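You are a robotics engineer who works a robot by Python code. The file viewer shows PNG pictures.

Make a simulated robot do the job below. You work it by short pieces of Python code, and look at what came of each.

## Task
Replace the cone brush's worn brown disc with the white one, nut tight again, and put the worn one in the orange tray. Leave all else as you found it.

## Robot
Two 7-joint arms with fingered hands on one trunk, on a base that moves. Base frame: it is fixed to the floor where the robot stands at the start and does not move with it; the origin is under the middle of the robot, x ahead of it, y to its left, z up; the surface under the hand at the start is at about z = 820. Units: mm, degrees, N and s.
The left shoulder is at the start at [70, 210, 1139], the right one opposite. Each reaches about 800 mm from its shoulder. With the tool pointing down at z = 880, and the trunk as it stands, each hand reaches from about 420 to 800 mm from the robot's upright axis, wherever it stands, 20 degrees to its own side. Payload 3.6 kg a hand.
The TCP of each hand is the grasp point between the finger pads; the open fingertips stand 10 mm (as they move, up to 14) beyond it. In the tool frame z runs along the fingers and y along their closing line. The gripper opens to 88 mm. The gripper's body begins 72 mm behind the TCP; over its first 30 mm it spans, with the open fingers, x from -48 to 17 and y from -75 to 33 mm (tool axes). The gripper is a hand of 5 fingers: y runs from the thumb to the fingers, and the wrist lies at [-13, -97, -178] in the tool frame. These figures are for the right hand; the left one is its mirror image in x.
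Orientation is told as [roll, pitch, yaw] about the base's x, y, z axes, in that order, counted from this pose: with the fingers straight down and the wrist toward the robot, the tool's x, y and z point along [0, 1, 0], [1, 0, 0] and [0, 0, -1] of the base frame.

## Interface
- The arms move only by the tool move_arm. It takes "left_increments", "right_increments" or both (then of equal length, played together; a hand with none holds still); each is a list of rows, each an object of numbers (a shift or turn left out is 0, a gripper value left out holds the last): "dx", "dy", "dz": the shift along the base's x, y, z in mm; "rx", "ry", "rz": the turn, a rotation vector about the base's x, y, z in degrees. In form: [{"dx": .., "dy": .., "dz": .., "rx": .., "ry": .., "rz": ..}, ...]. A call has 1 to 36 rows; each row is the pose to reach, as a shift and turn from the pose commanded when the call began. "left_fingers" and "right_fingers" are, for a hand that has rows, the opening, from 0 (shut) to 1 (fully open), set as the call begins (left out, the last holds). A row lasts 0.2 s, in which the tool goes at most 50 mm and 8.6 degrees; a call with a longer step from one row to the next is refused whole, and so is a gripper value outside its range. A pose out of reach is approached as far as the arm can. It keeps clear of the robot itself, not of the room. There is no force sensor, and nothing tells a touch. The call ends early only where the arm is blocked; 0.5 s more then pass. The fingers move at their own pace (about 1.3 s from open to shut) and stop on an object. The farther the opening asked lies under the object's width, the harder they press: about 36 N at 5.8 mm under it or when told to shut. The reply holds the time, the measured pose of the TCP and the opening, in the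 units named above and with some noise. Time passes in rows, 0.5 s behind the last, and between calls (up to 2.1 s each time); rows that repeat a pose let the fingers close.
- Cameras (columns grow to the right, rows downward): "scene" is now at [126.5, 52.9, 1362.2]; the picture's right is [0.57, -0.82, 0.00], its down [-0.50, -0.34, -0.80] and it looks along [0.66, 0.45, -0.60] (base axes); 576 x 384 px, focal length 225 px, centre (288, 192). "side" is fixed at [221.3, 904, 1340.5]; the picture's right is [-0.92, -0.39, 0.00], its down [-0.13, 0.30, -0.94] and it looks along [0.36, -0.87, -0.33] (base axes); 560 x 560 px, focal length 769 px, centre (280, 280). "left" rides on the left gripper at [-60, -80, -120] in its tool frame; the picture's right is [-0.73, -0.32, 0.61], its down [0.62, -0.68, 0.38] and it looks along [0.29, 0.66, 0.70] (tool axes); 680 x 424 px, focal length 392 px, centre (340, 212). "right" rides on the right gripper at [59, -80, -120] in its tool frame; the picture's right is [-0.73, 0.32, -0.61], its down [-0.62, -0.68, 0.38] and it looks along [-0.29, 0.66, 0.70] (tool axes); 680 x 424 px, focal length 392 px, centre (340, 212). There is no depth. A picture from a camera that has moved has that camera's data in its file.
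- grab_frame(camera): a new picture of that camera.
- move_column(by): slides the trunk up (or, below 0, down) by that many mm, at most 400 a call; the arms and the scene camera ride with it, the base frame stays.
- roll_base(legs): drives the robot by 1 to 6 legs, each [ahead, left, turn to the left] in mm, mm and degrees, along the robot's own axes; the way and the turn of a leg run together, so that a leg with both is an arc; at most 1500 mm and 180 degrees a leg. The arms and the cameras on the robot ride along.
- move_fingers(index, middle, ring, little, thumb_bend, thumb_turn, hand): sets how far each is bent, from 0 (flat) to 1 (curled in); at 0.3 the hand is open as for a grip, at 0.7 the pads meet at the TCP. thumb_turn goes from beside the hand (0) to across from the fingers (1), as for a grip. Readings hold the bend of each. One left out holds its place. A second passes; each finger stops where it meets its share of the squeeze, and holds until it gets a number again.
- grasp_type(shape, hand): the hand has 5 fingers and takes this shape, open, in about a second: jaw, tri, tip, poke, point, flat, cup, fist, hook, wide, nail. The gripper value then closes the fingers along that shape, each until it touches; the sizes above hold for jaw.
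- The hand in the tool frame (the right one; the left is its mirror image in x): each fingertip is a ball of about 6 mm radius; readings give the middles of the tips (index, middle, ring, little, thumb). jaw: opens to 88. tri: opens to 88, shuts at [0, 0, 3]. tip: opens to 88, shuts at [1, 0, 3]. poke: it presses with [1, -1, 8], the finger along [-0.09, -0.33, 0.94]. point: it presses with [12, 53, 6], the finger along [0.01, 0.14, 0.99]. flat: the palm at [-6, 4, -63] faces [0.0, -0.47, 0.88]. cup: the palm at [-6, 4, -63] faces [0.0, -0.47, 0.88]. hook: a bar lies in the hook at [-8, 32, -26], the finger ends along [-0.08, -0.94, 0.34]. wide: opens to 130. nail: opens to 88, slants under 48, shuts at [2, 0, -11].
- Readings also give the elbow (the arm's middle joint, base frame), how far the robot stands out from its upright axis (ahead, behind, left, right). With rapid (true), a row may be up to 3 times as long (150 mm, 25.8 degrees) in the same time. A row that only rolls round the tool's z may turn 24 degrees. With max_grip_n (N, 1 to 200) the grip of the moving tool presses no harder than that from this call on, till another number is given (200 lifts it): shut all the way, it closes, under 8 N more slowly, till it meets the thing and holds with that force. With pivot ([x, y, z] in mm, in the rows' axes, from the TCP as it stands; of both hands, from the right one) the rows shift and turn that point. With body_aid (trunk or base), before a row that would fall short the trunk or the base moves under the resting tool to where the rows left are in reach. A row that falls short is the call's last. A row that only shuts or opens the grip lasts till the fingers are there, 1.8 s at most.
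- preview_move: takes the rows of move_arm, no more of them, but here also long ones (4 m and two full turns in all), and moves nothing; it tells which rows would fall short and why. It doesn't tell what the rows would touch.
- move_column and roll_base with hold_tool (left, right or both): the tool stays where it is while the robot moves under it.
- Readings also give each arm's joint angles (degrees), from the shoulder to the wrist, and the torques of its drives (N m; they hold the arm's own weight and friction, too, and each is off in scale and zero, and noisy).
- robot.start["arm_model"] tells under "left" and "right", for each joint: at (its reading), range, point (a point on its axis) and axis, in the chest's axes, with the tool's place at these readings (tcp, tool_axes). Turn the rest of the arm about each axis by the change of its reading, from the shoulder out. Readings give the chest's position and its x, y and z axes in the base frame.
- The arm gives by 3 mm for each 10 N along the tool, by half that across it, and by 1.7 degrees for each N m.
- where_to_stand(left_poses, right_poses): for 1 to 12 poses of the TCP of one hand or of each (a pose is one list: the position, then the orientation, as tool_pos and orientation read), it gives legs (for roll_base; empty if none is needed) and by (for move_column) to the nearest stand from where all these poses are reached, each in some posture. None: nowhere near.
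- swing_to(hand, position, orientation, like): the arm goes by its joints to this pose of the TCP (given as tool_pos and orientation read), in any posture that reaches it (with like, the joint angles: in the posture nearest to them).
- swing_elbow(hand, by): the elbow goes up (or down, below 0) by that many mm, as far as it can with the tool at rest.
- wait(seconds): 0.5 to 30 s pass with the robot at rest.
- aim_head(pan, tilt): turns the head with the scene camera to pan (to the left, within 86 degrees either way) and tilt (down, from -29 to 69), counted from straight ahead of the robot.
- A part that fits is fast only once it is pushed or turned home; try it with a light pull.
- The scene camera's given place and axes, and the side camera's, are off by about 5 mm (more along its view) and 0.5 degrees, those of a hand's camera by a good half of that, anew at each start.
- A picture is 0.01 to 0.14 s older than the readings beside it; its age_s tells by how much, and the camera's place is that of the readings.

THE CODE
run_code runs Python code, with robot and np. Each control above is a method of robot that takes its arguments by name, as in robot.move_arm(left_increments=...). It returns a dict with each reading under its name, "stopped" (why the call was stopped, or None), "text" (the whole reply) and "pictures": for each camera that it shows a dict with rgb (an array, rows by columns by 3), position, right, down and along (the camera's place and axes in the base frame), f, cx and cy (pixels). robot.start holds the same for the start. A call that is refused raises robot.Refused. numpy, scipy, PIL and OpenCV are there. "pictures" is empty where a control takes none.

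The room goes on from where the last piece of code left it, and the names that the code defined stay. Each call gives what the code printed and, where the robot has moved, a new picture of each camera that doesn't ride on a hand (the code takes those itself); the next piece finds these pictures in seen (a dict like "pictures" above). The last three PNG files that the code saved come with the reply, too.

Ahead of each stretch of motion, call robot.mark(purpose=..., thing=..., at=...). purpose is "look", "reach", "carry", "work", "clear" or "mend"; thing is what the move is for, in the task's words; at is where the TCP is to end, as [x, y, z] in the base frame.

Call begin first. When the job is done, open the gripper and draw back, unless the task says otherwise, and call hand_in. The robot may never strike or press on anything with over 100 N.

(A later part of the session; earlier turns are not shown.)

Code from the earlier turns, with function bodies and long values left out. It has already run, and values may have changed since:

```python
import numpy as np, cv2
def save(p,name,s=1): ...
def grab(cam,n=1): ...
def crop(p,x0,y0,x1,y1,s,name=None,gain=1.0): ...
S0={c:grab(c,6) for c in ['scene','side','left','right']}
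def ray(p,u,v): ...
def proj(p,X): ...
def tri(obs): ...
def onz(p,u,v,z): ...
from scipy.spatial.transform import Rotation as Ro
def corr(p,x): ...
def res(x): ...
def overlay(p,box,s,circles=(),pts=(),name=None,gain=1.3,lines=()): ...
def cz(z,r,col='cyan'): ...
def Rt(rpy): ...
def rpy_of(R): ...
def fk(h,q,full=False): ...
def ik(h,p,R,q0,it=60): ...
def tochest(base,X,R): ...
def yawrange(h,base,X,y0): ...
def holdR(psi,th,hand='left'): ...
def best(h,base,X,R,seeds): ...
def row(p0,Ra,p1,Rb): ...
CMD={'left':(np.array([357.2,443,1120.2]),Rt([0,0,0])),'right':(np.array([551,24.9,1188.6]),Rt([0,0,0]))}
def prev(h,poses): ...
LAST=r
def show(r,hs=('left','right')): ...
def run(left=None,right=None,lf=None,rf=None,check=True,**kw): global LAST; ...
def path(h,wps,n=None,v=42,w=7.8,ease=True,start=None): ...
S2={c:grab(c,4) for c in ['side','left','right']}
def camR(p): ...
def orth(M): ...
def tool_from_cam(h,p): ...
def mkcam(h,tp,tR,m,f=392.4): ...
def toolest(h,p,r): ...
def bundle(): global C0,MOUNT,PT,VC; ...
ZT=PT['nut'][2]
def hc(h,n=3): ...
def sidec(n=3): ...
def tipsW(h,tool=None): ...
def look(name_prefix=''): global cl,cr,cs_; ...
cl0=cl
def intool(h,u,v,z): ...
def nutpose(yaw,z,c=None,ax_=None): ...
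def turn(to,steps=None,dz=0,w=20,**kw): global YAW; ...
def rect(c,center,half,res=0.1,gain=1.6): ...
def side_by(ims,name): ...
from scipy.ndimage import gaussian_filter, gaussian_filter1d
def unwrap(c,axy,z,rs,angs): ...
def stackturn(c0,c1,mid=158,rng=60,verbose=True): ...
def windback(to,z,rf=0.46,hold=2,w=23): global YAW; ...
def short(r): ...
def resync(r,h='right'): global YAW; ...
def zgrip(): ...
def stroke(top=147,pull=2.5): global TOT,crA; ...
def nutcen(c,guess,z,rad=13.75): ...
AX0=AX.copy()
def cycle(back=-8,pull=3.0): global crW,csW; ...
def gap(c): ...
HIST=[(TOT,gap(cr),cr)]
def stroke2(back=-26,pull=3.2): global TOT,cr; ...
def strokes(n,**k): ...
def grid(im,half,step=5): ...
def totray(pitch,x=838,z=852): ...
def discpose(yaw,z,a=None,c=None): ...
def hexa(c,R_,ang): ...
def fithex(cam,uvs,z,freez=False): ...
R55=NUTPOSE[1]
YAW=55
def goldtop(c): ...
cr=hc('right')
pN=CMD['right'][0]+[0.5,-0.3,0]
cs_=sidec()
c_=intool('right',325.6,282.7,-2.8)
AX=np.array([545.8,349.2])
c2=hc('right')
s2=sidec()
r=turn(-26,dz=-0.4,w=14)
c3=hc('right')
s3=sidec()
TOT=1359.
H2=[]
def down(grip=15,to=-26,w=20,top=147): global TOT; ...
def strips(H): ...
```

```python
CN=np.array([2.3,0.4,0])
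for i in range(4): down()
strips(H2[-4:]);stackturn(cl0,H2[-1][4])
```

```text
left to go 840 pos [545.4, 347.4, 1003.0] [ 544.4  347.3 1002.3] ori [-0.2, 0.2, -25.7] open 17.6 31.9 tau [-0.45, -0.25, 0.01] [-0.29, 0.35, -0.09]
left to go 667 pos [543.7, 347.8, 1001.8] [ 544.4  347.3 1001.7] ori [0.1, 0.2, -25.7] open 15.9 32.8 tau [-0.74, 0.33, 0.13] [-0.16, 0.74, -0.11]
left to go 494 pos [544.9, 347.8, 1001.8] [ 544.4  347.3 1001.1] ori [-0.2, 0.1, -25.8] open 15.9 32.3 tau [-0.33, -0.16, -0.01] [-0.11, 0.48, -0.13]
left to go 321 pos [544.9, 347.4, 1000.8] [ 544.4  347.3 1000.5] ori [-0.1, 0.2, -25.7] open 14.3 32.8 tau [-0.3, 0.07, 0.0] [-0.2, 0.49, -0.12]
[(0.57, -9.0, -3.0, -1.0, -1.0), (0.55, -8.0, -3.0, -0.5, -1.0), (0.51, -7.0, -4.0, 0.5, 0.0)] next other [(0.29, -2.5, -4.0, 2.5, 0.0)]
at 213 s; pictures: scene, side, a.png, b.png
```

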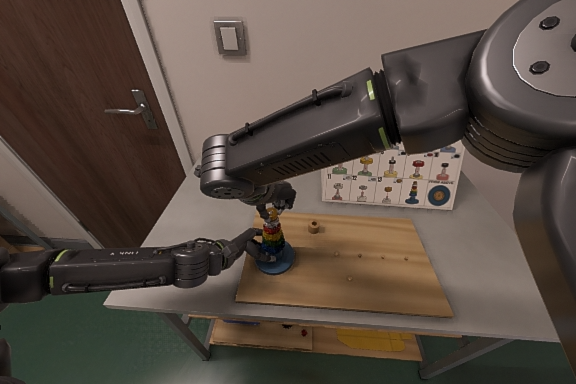

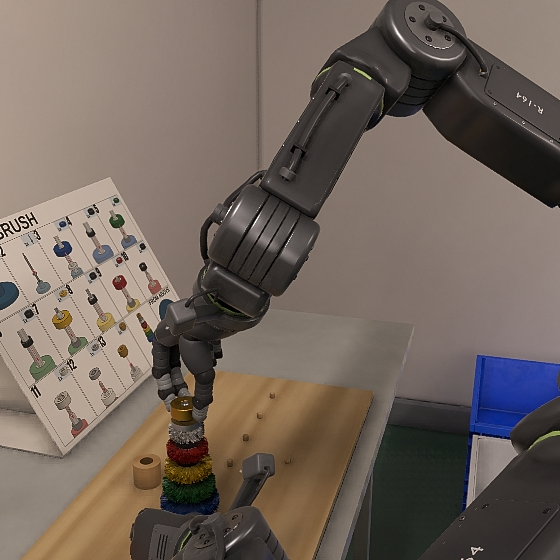

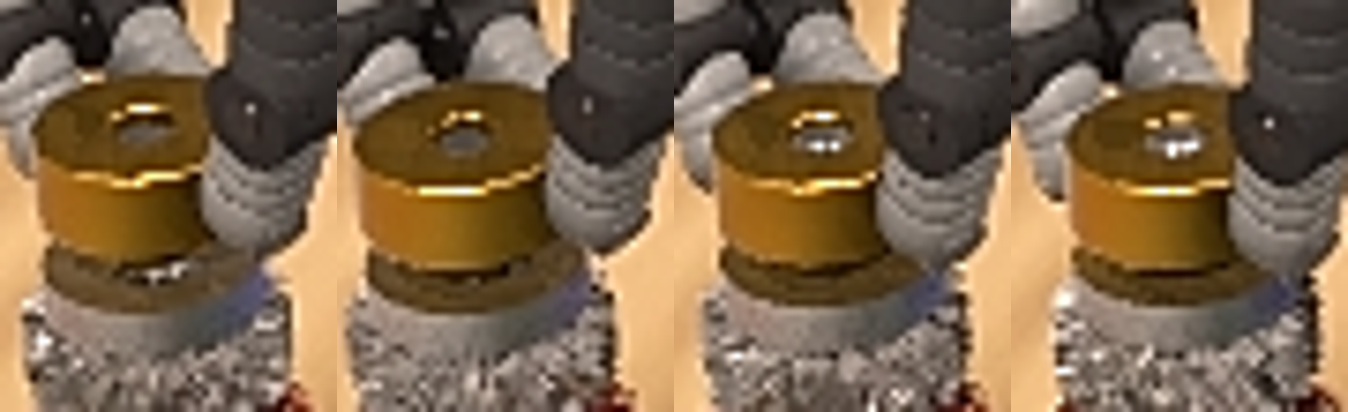

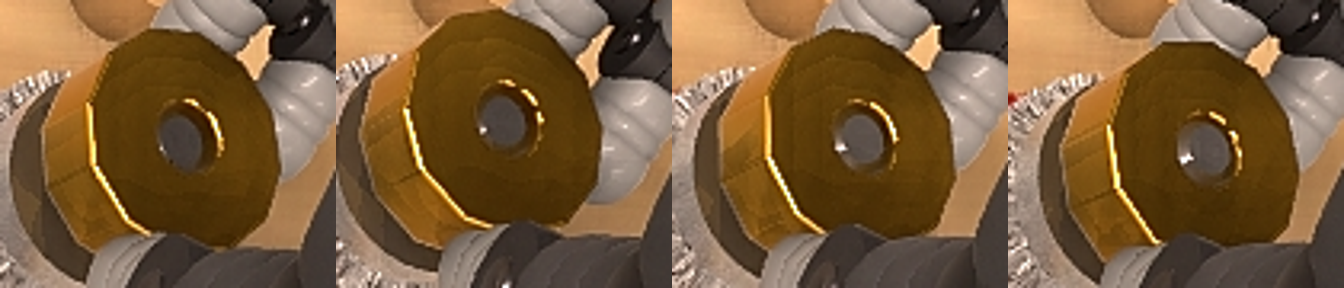

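```python
CN=np.array([1.0,0.4,0])
down();stackturn(cl0,H2[-1][4]);show(LAST)
side_by([crop(c,163,390,208,445,10,gain=1.5) for c in(H2[-2][3],H2[-1][3],S0['side'])],'a.png')
side_by([crop(c,265,240,370,330,4.4,gain=1.6) for c in(H2[-2][2],H2[-1][1],H2[-1][2])],'b.png')
```

```text
left to go 148 pos [545.7, 348.4, 999.5] [545.  348.5 999.9] ori [0.0, 0.0, -25.6] open 16.4 32.4 tau [-0.47, -0.4, 0.07] [-0.07, 0.28, -0.15]
[(0.55, -8.0, -3.0, -0.5, 0.0), (0.54, -7.0, -3.0, 0.0, 0.0), (0.53, -9.0, -3.5, -1.0, 0.0)] next other [(0.27, -1.5, -2.0, 2.0, 0.0)]
left pos [545.7, 352.1, 863.4] cmd [546.2 352.3 862.3] ori [-54.1, -0.1, 10.0] open 32.4 
   tips [[-7.3, 21.6, 4.3], [7.7, 21.9, 2.6], [-0.6, -25.3, 2.8]] 
   q [54.1, 65.7, -88.7, 127.2, -1.5, -29.4, 137.1] 
   tau [6.88, 3.69, 4.71, 3.37, -0.07, 0.28, -0.15]
right pos [545.7, 348.4, 999.5] cmd [545.  348.5 999.9] ori [0.0, 0.0, -25.6] open 16.4 
   tips [[6.4, 16.0, 3.8], [-6.8, 14.7, 3.4], [-0.9, -16.2, 2.6]] 
   q [125.2, -9.7, -114.6, 94.6, 92.6, -79.9, 124.2] 
   tau [9.38, 5.01, 5.61, -4.65, -0.47, -0.4, 0.07]
t 221.2 chest [93.3, 247.8, 1138.2] stopped None
at 221 s; pictures: scene, side, a.png, b.png
```

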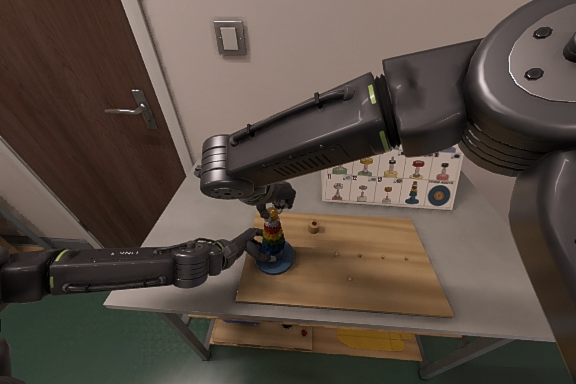

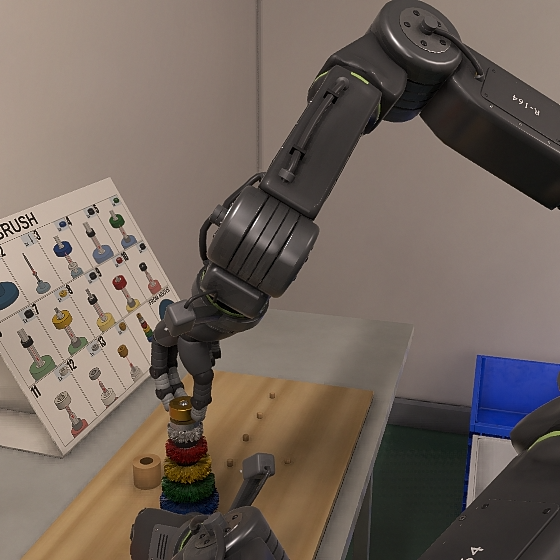

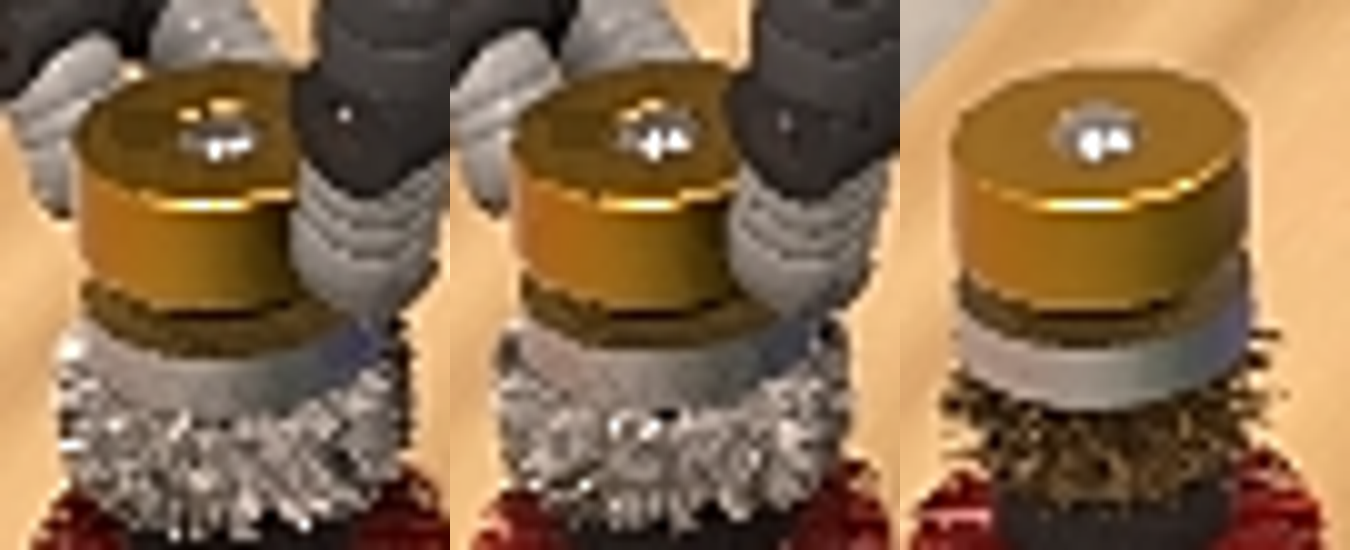

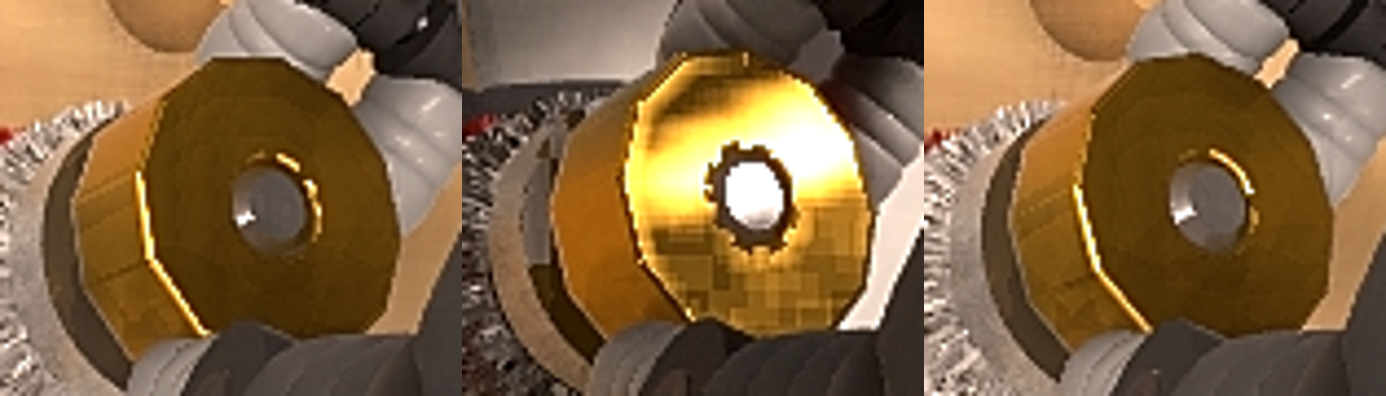

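```python
r=windback(147,zgrip(),hold=2,w=20);resync(r)
r=run([CMD['left']],[nutpose(YAW,zgrip())],lf=0,rf=0,max_grip_n=200);show(r)
F=[]
def snap():
    c=hc('right',2);l=hc('left',2);s=sidec(2);F.append((YAW,c,l,s));st=stackturn(cl0,l,verbose=False)
    print('yaw',YAW,'read',LAST['right_orientation'],'stack',st,'R tips',LAST['right_fingertips'][:2]+LAST['right_fingertips'][4:],'tau',LAST['right_joint torques'][4:],'\n   L tips',LAST['left_fingertips'][:2]+LAST['left_fingertips'][4:],LAST['left_joint torques'][4:])
snap()
r=turn(60,dz=-0.4,w=16);resync(r);snap()
side_by([crop(f[1],265,240,370,330,5.5,gain=1.4) for f in F],'a.png')
side_by([crop(c,163,390,208,445,10,gain=1.5) for c in(F[-1][3],S0['side'])],'b.png')
```

```text
left pos [545.8, 351.7, 863.6] cmd [546.2 352.3 862.3] ori [-54.0, -0.1, 10.0] open 24.9 
   tips [[-11.8, 19.6, 2.3], [14.6, 19.6, 2.4], [0.7, -24.0, 1.5]] 
   q [54.4, 65.9, -88.8, 127.5, -1.2, -29.5, 136.9] 
   tau [5.99, 4.36, 4.03, 2.6, 0.02, -0.04, -0.11]
right pos [546.3, 351.3, 1000.1] cmd [ 546.7  349.8 1000.3] ori [0.0, -0.1, 147.0] open 17.4 
   tips [[8.5, 15.1, 3.0], [-6.7, 15.1, 2.8], [0.2, -16.9, 2.3]] 
   q [109.2, -3.3, -115.2, 61.0, 157.7, -80.6, -97.7] 
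   tau [12.87, 1.98, 6.1, -3.8, 0.24, -0.04, -0.06]
t 226.8 chest [94.4, 248.7, 1136.4] stopped None
yaw 147 read [0.0, -0.1, 147.0] stack -6.5 R tips [[8.5, 15.1, 3.0], [-6.7, 15.1, 2.8], [0.2, -16.9, 2.3]] tau [0.24, -0.04, -0.06] 
   L tips [[-11.8, 19.6, 2.3], [14.6, 19.6, 2.4], [0.7, -24.0, 1.5]] [0.02, -0.04, -0.11]
yaw 60 read [-0.1, 0.0, 60.0] stack -8.0 R tips [[7.0, 15.7, 3.9], [-7.5, 11.7, 1.8], [4.1, -15.5, 1.6]] tau [-0.11, 1.07, 0.08] 
   L tips [[-7.8, 20.2, 4.2], [8.9, 20.6, 3.4], [1.0, -24.1, 2.5]] [-0.17, -0.12, -0.1]
at 229 s; pictures: scene, side, a.png, b.png
```

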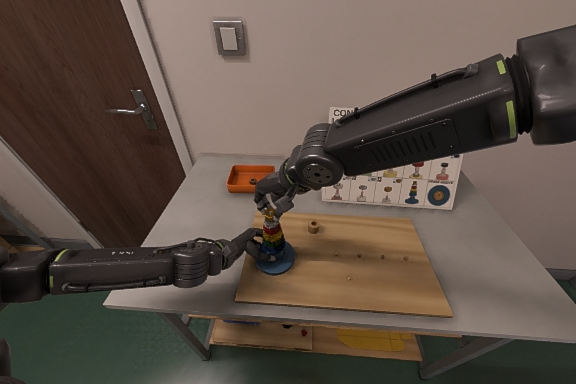

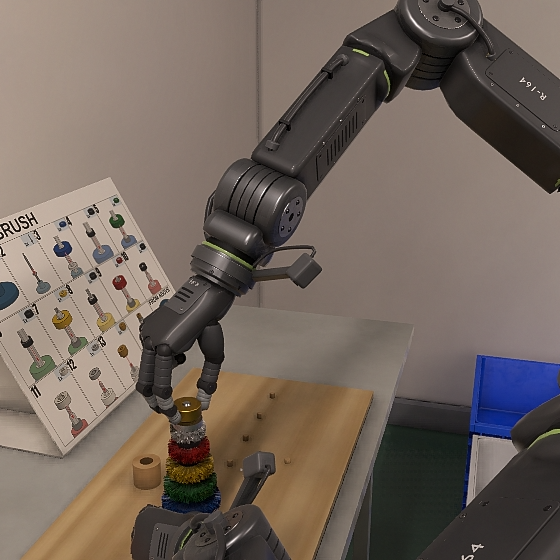

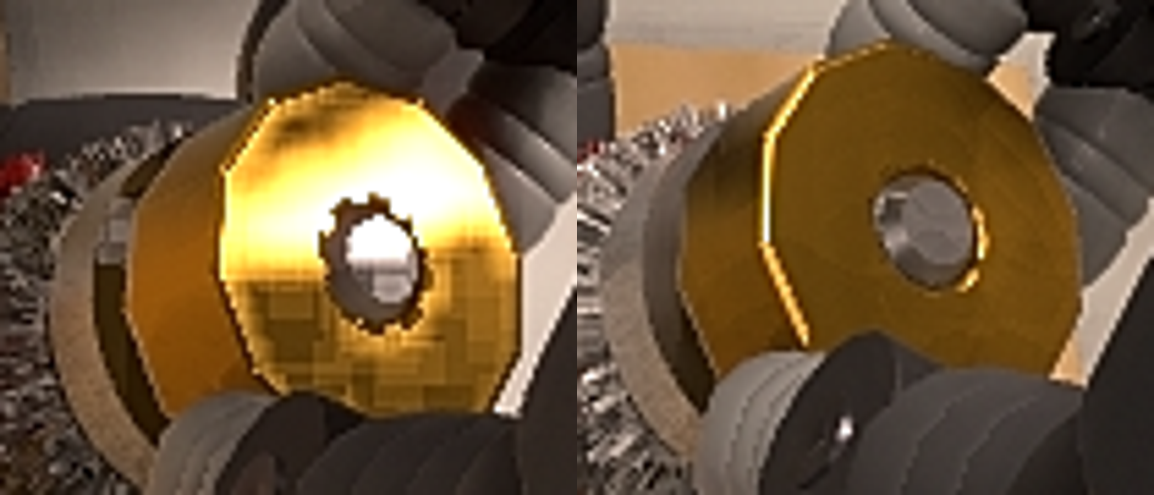

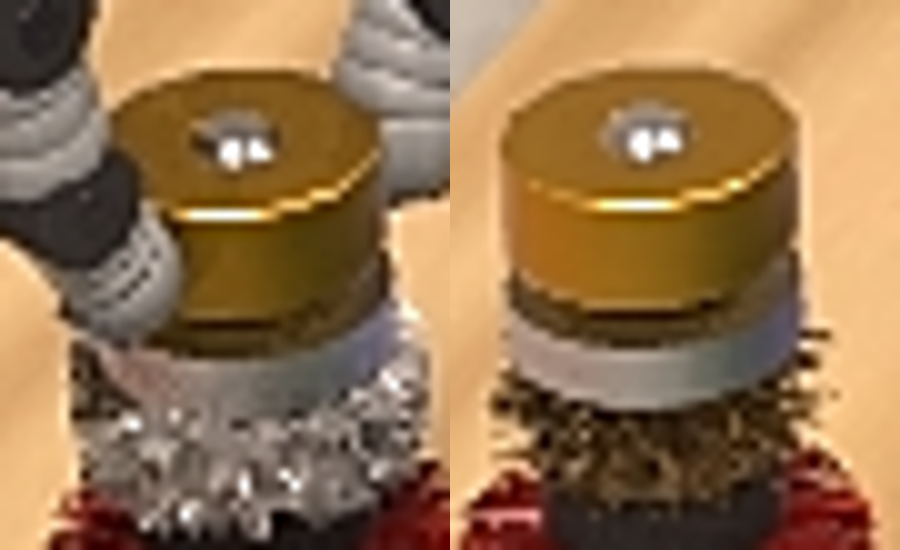

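```python
CN=np.array([2.5,0.4,0])
for to in(35,12):
    r=turn(to,steps=[.3,.7,1],dz=-0.05);snap()
side_by([crop(f[1],265,235,370,330,4.4,gain=1.5) for f in F[-3:]],'a.png')
side_by([crop(f[3],163,390,208,445,10,gain=1.5) for f in F[-3:]],'b.png')
```

```text
yaw 35 read [-0.1, 0.0, 35.3] stack -9.0 R tips [[5.1, 17.0, 3.7], [-8.5, 13.4, 2.7], [-0.8, -15.6, 3.1]] tau [-0.3, 0.04, -0.04] 
   L tips [[-6.7, 21.1, 4.3], [8.9, 20.6, 3.4], [-0.5, -23.8, 1.4]] [-0.28, -0.03, -0.17]
yaw 12 read [-0.1, -0.1, 12.1] stack -5.0 R tips [[7.2, 12.9, 2.4], [-7.2, 11.5, 1.7], [-6.3, -11.5, 0.9]] tau [-0.41, -0.18, -0.05] 
   L tips [[-6.7, 21.1, 4.3], [8.9, 20.6, 3.4], [-0.5, -23.8, 1.4]] [-0.27, 0.02, -0.15]
at 231 s; pictures: scene, side, a.png, b.png
```

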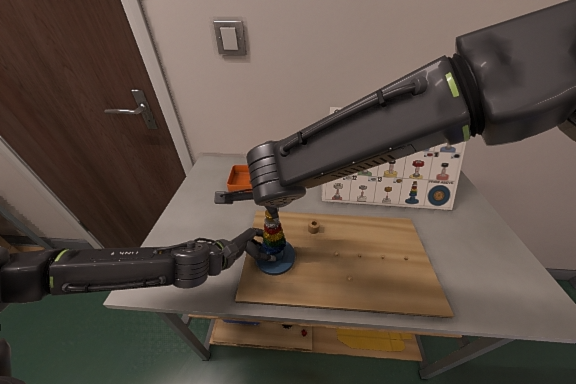

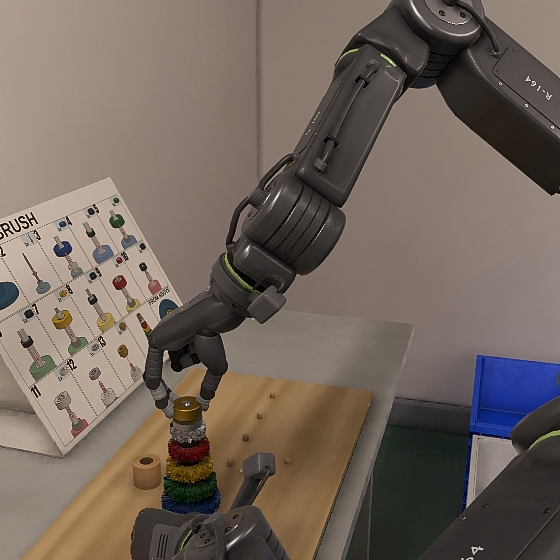

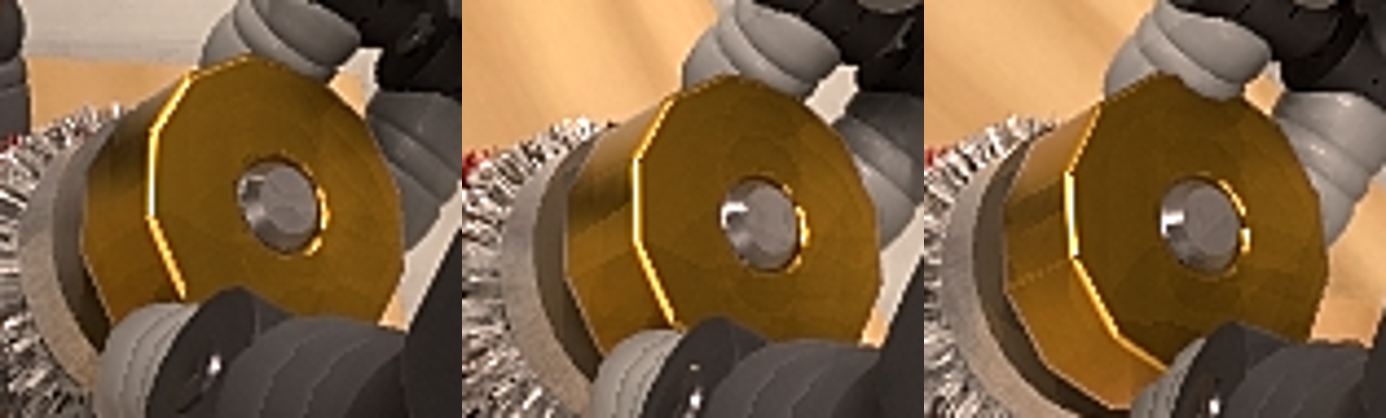

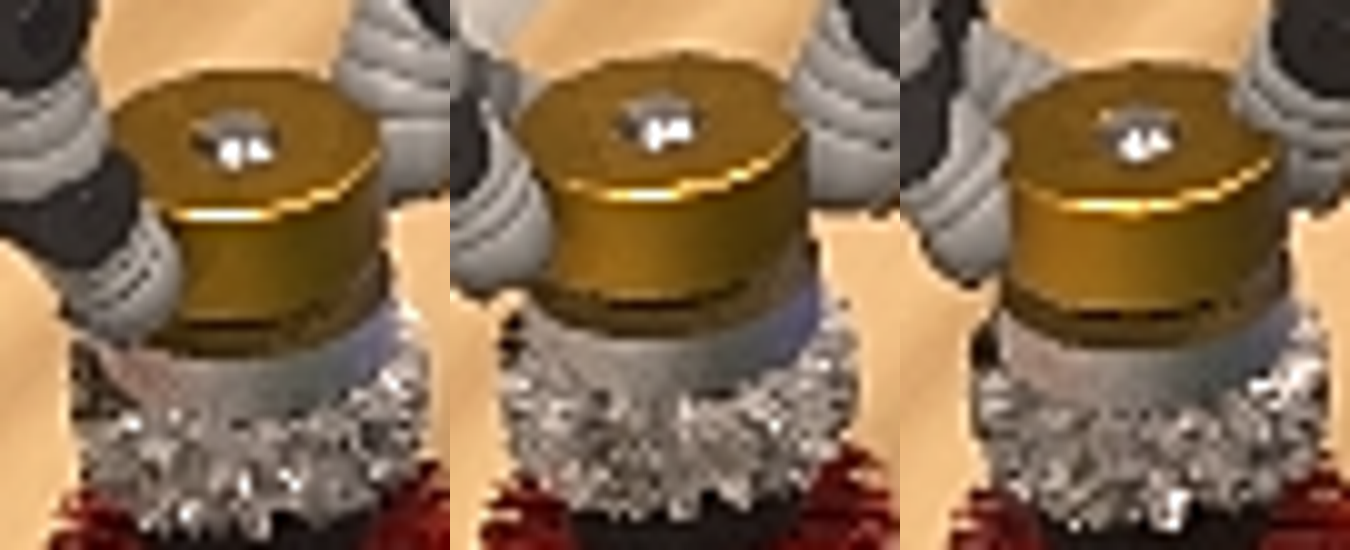

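```python
CN=np.array([0.8,0.4,0])
r=windback(60,999.8,hold=2,w=20);resync(r);snap()
c=F[-1][1];s=F[-1][3];l=F[-1][2];print(c['tool'][0])
side_by([grid(rect(c,[*AX,ZT],18,.06,1.8),18),grid(rect(VC['right2']|{'rgb':S2['right']['rgb']},[*AX0,ZT],18,.06,1.8),18)],'a.png')
side_by([crop(q,163,390,208,445,10,gain=1.5) for q in(s,S0['side'])]+[crop(c,265,235,370,330,4.4,gain=1.5)],'b.png')
```

```text
yaw 60 read [-0.1, 0.0, 60.3] stack -11.5 R tips [[7.3, 25.6, 3.5], [-7.0, 25.4, 3.3], [-0.7, -27.5, 1.4]] tau [-0.22, 0.63, -0.08] 
   L tips [[-6.7, 21.1, 4.3], [8.9, 20.6, 3.4], [-0.5, -23.8, 1.4]] [-0.3, 0.07, -0.13]
[546.84409521 348.17811251 999.65014588]
at 234 s; pictures: scene, side, a.png, b.png
```

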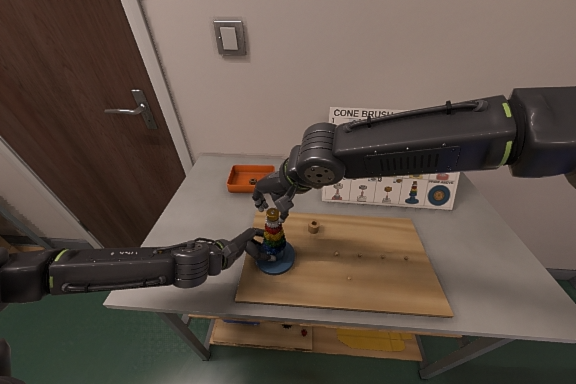

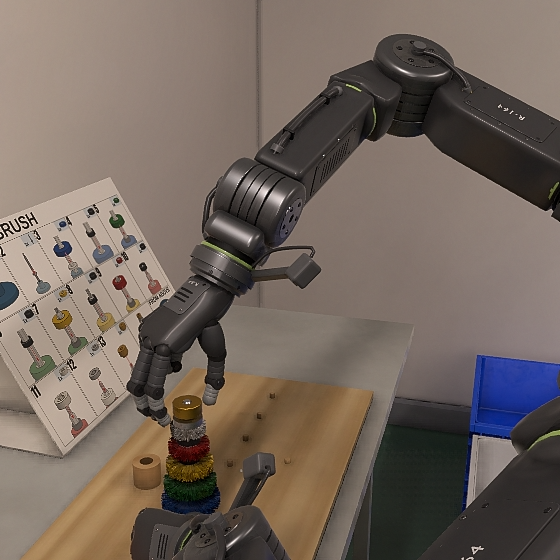

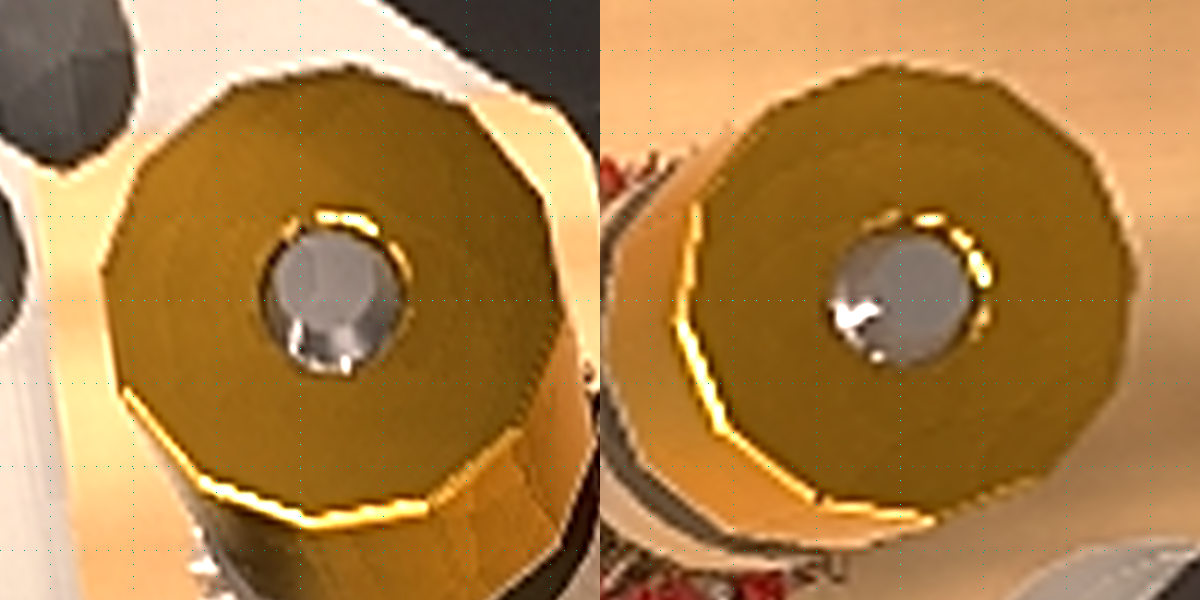

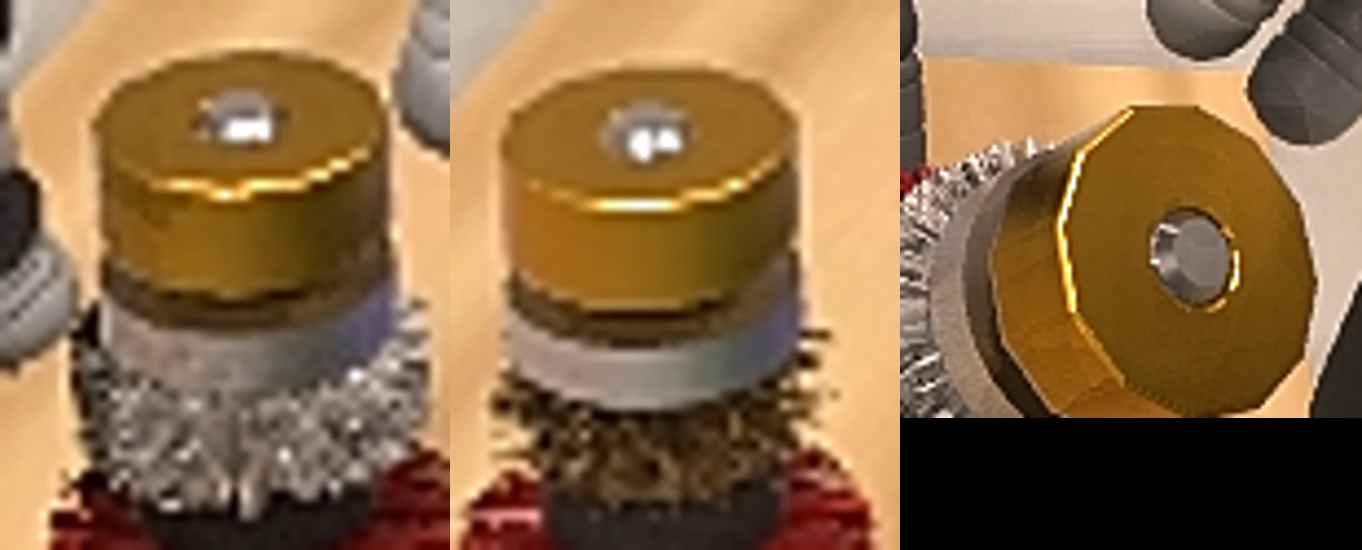

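```python
AX=np.array([545.3,347.4])
robot.mark(purpose='work',thing='nut',at=[*map(float,AX),1000.])
r=run(None,[nutpose(YAW,999.6)]*2);r=run(None,[CMD['right']],rf=0);snap()
for to in(48,36):
    r=turn(to,steps=[.3,.7,1]);snap()
side_by([crop(f[1],265,235,370,330,4.4,gain=1.5) for f in F[-3:]],'a.png')
side_by([grid(rect(f[1],[*AX,ZT],18,.08,1.8),18) for f in F[-3:]],'b.png')
```

```text
yaw 60 read [0.0, 0.1, 60.3] stack -13.5 R tips [[6.6, 15.6, 3.3], [-6.5, 12.4, 2.3], [1.6, -15.9, 1.9]] tau [-0.14, 0.66, -0.06] 
   L tips [[-6.7, 21.1, 4.3], [8.9, 20.6, 3.4], [-0.5, -23.8, 1.4]] [-0.21, 0.07, -0.22]
yaw 48 read [-0.2, -0.2, 48.2] stack -16.0 R tips [[6.6, 15.6, 3.3], [-7.3, 13.6, 3.4], [-0.9, -15.7, 1.1]] tau [-0.3, 0.46, 0.0] 
   L tips [[-6.7, 21.1, 4.3], [8.9, 20.6, 3.4], [-0.5, -23.8, 1.4]] [-0.22, 0.03, -0.22]
yaw 36 read [0.1, 0.1, 36.0] stack -16.0 R tips [[5.6, 14.8, 3.3], [-8.4, 12.7, 2.9], [-0.9, -15.7, 1.1]] tau [-0.5, 0.07, 0.0] 
   L tips [[-6.7, 21.1, 4.3], [8.9, 20.6, 3.4], [-0.5, -23.8, 1.4]] [-0.24, 0.05, -0.22]
at 240 s; pictures: scene, side, a.png, b.png
```

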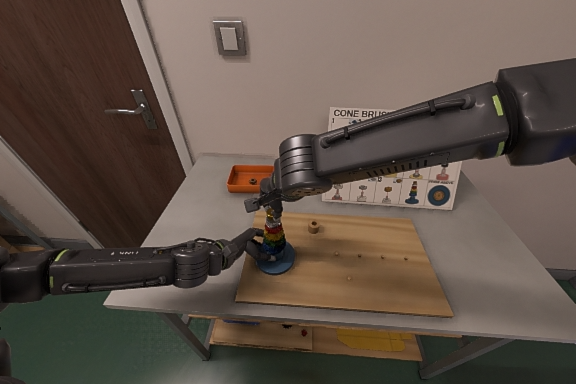

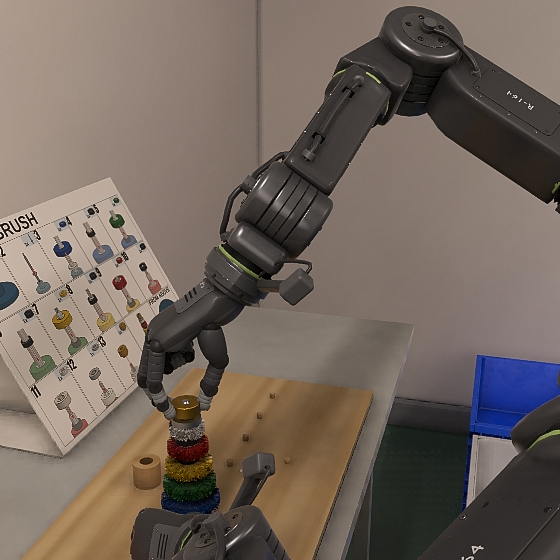

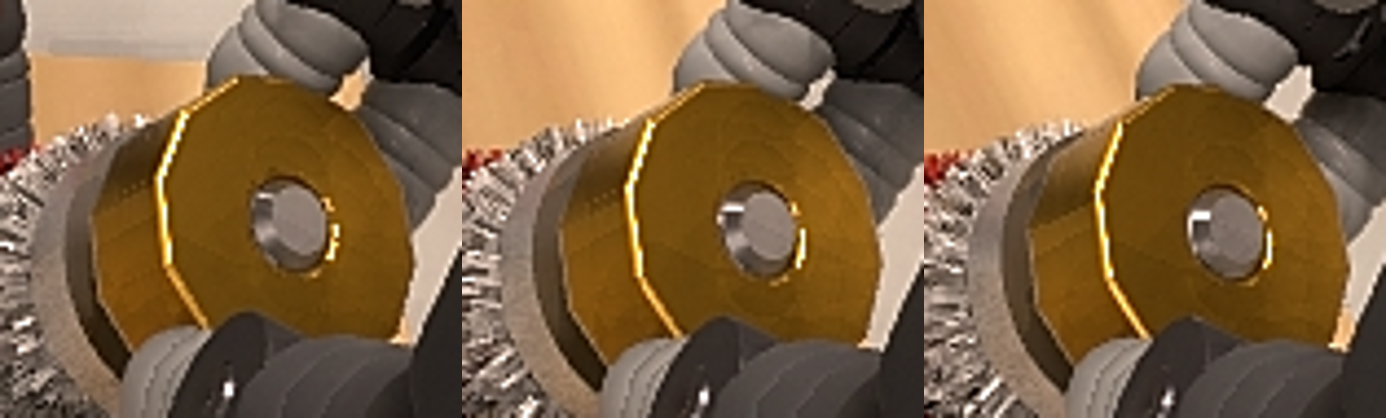

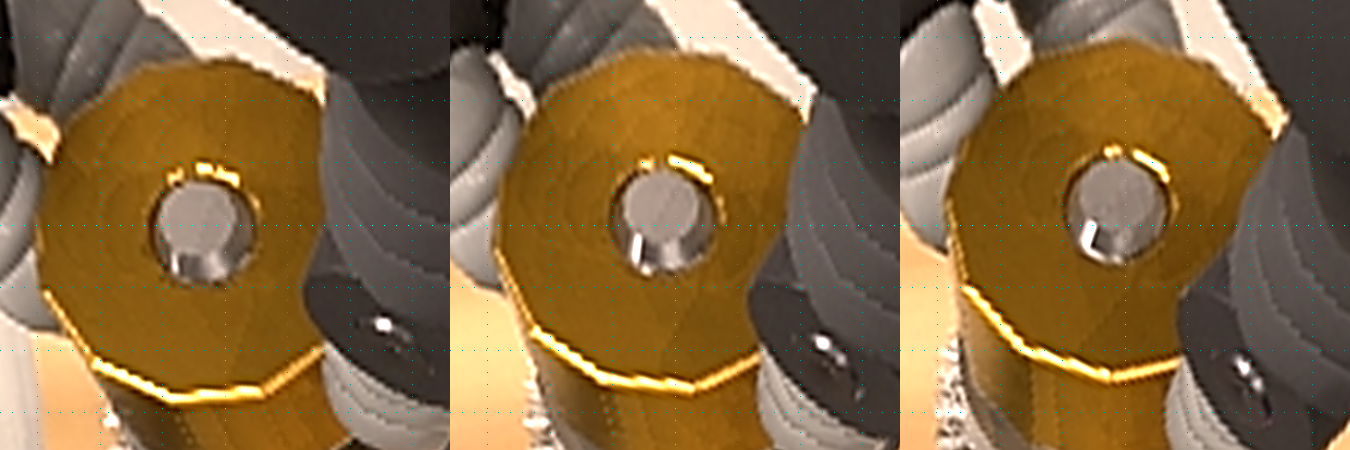

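```python
def stackturn(c0,c1,mid=158,rng=60,verbose=False):
    angs=np.arange(mid-70,mid+70,.5);L_=[(ZT-61,16,22),(ZT-81,19,25),(ZT-101,22,28)]
    def G(c,a,dz=0):
        U=np.vstack([unwrap(c,a,z+dz,np.arange(r0,r1,.25),angs) for z,r0,r1 in L_]);g=np.log(U.sum(2)+10)
        return gaussian_filter1d(g,1,axis=1)-gaussian_filter1d(g,6,axis=1)
    g0=G(c0,AX0);out=[];n=len(angs);F0=np.fft.rfft(g0,2*n,axis=1);sh=np.arange(-2*rng,2*rng+1)
    for dx in np.arange(-3,3.1,.5):
        for dy in np.arange(-3,3.1,.5):
            for dz in (-1,0,1):
                g1=G(c1,AX+[dx,dy],dz);cc=np.fft.irfft((np.conj(F0)*np.fft.rfft(g1,2*n,axis=1)).sum(0))[sh]/(g0.std()*g1.std()*len(g0)*(n-abs(sh)))
                out.append((round(float(cc.max()),2),float(sh[cc.argmax()]/2),float(dx),float(dy),dz))
    out.sort(reverse=True);return out[0]
def polyang(c):
    th=np.arange(95,215,1.);rs=np.arange(11.5,16,.1);best=None
    mc=mkcam('right',np.zeros(3),np.eye(3),MOUNT['right']);mc['rgb']=c['rgb']
    im=np.asarray(c['rgb'],np.float32).sum(2);E=im-gaussian_filter(im,2.5)
    tp,tR=c['tool'];c0=(tR.T@(np.array([*AX,ZT])-tp))
    for a in np.arange(0,30,1.):
        V=np.radians(a+30*np.arange(-2,4));t=np.linspace(0,1,12)[:,None]
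        Pv=13.6*np.stack([np.cos(V),np.sin(V)],1);Pp=np.vstack([Pv[i]*(1-t)+Pv[i+1]*t for i in range(5)])
        an=np.degrees(np.arctan2(Pp[:,1],Pp[:,0]));w=((an>-25)&(an<55)).astype(float)
        for dx in np.arange(-3,4,.2):
            for dy in np.arange(-2.4,2.5,.3):
                uv=proj(mc,np.c_[Pp+c0[:2]+[dx,dy],np.full(len(Pp),c0[2])]).astype(np.float32)-.5
                v=(cv2.remap(E,uv[:,:1].copy(),uv[:,1:].copy(),cv2.INTER_LINEAR)[:,0]*w).sum()/w.sum()
                if best is None or v>best[0]: best=(round(float(v)),float(a),(c0[:2]+[dx,dy]).round(1).tolist())
    return best
for f in F[1:]: print(f[0],stackturn(cl0,f[2]),polyang(f[1]))
for to in(22,):
    r=turn(to,steps=[.3,.7,1]);snap();print(polyang(F[-1][1]))
side_by([crop(f[1],265,235,370,330,4.4,gain=1.5) for f in F[-3:]],'a.png')
```

```text
60 (0.61, -8.5, -1.0, 0.0, -1) (153, 19.0, [3.4, 2.0])
35 (0.52, -9.5, -0.5, 0.0, 0) (87, 20.0, [0.8, 1.3])
12 (0.55, -5.0, -0.5, 0.0, -1) (62, 19.0, [2.5, -2.3])
60 (0.43, -12.0, -1.0, -0.5, 0) (168, 6.0, [0.4, -1.4])
60 (0.47, -14.0, 0.0, 0.0, -1) (164, 9.0, [1.6, 1.2])
48 (0.41, -15.5, -1.0, 0.5, 0) (141, 7.0, [0.9, 0.9])
36 (0.39, -15.5, 0.0, 0.0, 0) (113, 9.0, [0.6, 1.5])
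yaw 22 read [0.1, -0.2, 22.2] stack (0.39, -15.5, 0.0, 0.0, 0) R tips [[5.6, 14.8, 3.3], [-8.4, 12.7, 2.9], [-0.9, -15.7, 1.1]] tau [-0.56, -0.21, 0.05] 
   L tips [[-6.7, 21.1, 4.3], [8.9, 20.6, 3.4], [-0.5, -23.8, 1.4]] [-0.19, 0.11, -0.23]
(83, 6.0, [0.6, 1.5])
at 241 s; pictures: scene, side, a.png
```

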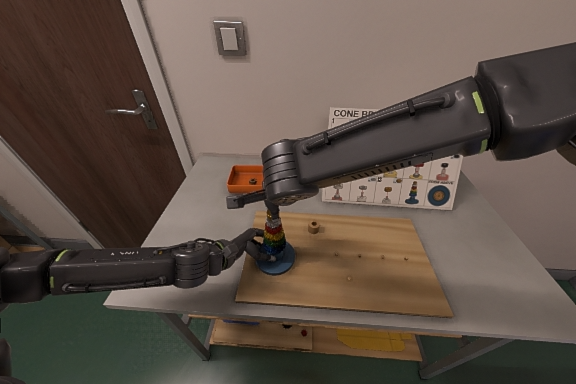

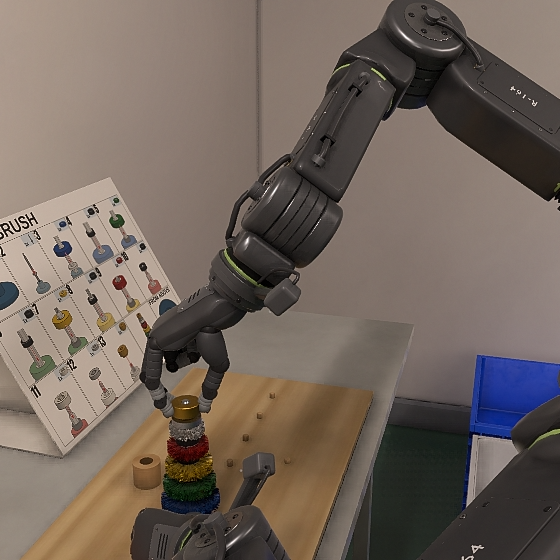

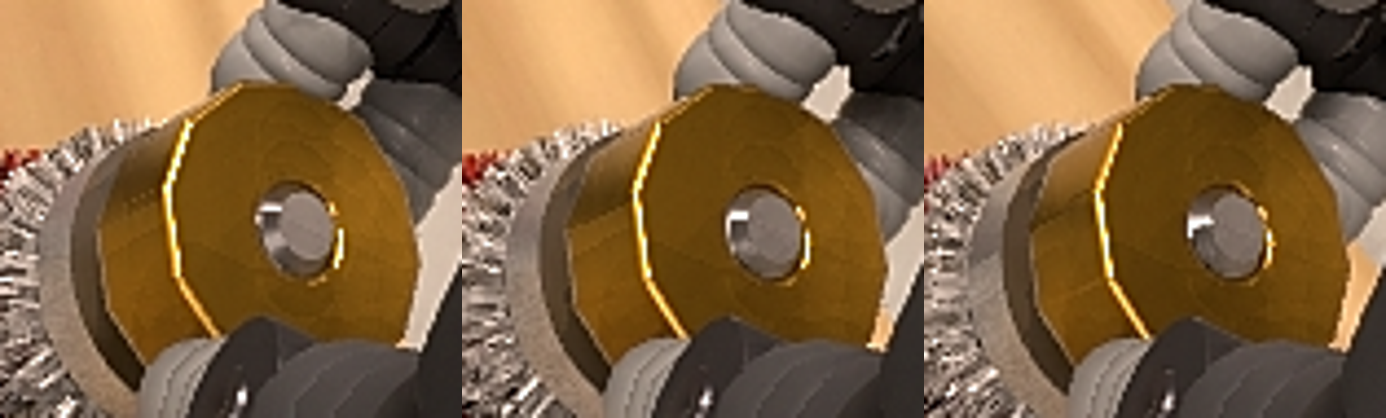

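```python
s0=stackturn(cl0,F[-1][2])[1];a0=7.5;i0=len(F)-1
for to in(6,-10,-26):
    r=turn(to,steps=[.3,.7,1]);snap();st=stackturn(cl0,F[-1][2])[1];pa=polyang(F[-1][1]);print('  ',pa)
    if st<s0-3.5 or abs((pa[1]-a0+15)%30-15)>5: print('resists');break
side_by([crop(f[1],265,235,370,330,3.3,gain=1.5) for f in F[i0:]],'a.png')
side_by([crop(c,163,390,208,445,10,gain=1.5) for c in(F[-1][3],S0['side'])],'b.png')
```

```text
yaw 6 read [0.1, 0.0, 6.4] stack (0.42, -16.5, -0.5, 0.0, 0) R tips [[7.1, 14.3, 3.2], [-8.4, 12.7, 2.9], [-0.9, -15.7, 1.1]] tau [-0.46, -0.27, 0.05] 
   L tips [[-6.7, 21.1, 4.3], [8.9, 20.6, 3.4], [-0.5, -23.8, 1.4]] [-0.21, 0.1, -0.2]
   (60, 8.0, [0.8, 1.4])
yaw -10 read [0.1, 0.1, -9.7] stack (0.38, -17.0, -0.5, 0.0, 0) R tips [[7.4, 14.2, 2.9], [-8.4, 12.7, 2.9], [-2.4, -14.5, 2.3]] tau [-0.54, -0.33, 0.06] 
   L tips [[-6.7, 21.1, 4.3], [8.9, 20.6, 3.4], [-0.5, -23.8, 1.4]] [-0.26, 0.1, -0.22]
   (53, 4.0, [0.7, 2.0])
yaw -26 read [-0.2, 0.1, -25.6] stack (0.4, -19.0, -1.0, 0.0, 0) R tips [[7.4, 14.2, 2.9], [-8.4, 12.7, 2.9], [-1.8, -16.4, 1.9]] tau [-0.53, -0.29, 0.04] 
   L tips [[-6.7, 21.1, 4.3], [8.9, 20.6, 3.4], [2.2, -24.5, 1.3]] [-0.22, 0.13, -0.21]
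   (47, 5.0, [1.1, 1.8])
at 244 s; pictures: scene, side, a.png, b.png
```

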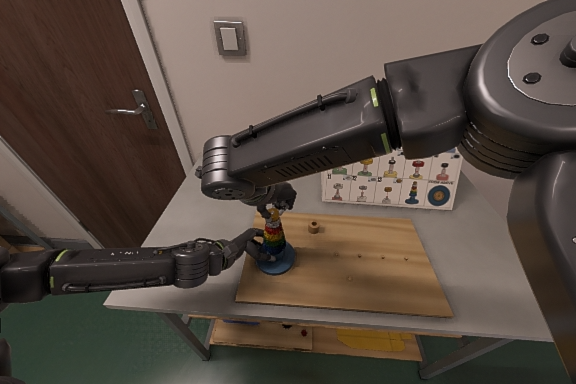

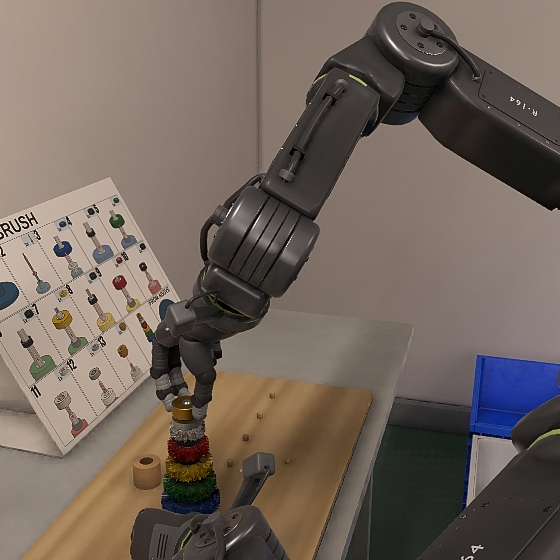

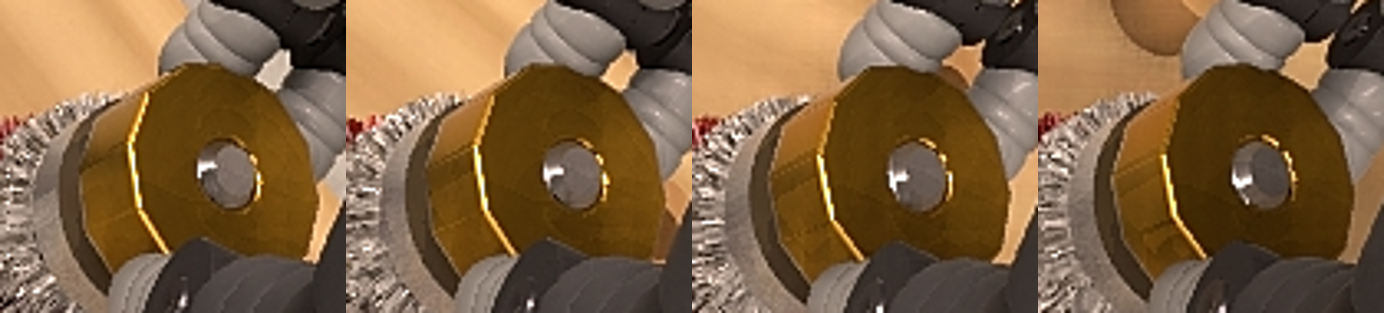

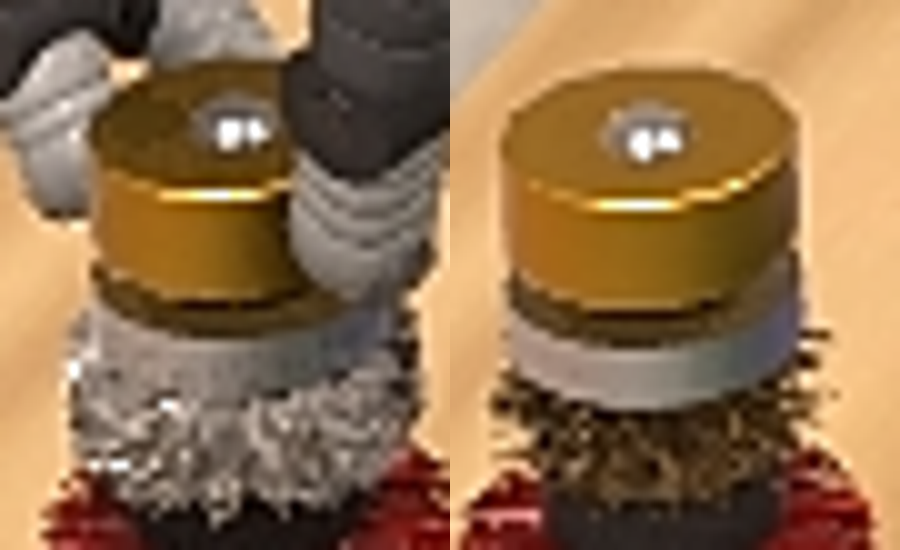

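```python
AXs=np.array([544.9,347.6])
def leftturn(d,steps=(.3,.7,1)):
    p,R=CMD['left'];rows=[]
    for s in steps:
        Q=Ro.from_euler('z',d*s,degrees=True).as_matrix();c=np.array([*AXs,p[2]]);rows.append((c+Q@(p-c),Q@R))
    return run(rows)
robot.mark(purpose='work',thing='nut',at=[*map(float,CMD['left'][0])])
i0=len(F)-1
for d in(10,10):
    r=leftturn(d);snap();print('  ',polyang(F[-1][1]),r['left_orientation'],r['left_tool_pos'])
side_by([crop(f[1],265,235,370,330,4.4,gain=1.5) for f in F[i0:]],'a.png')
side_by([crop(f[3],160,390,213,455,8.5,gain=1.5) for f in F[i0:]],'b.png')
```

```text
yaw -26 read [-0.1, 0.1, -25.5] stack (0.37, -18.0, -0.5, -0.5, -1) R tips [[7.5, 14.8, 3.1], [-9.7, 12.0, 3.2], [0.2, -16.0, 2.6]] tau [-0.46, 0.07, 0.05] 
   L tips [[-4.5, 20.7, 2.8], [8.2, 21.2, 4.5], [3.7, -23.1, 1.8]] [-0.05, -0.47, -0.24]
   (66, 8.0, [1.5, 1.2]) [-54.1, 0.2, 19.4] [544.2, 352.9, 864.1]
yaw -26 read [-0.1, 0.1, -25.5] stack (0.3, -17.0, 0.0, 0.0, -1) R tips [[7.5, 14.8, 3.1], [-8.5, 12.7, 2.6], [0.2, -16.0, 2.6]] tau [-0.42, 0.21, 0.04] 
   L tips [[-4.4, 21.3, 4.3], [7.8, 20.1, 3.5], [4.0, -21.7, 1.9]] [-0.39, 0.15, -0.08]
   (65, 11.0, [1.5, 1.2]) [-54.1, 0.3, 29.5] [542.6, 354.9, 864.1]
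at 247 s; pictures: scene, side, a.png, b.png
```

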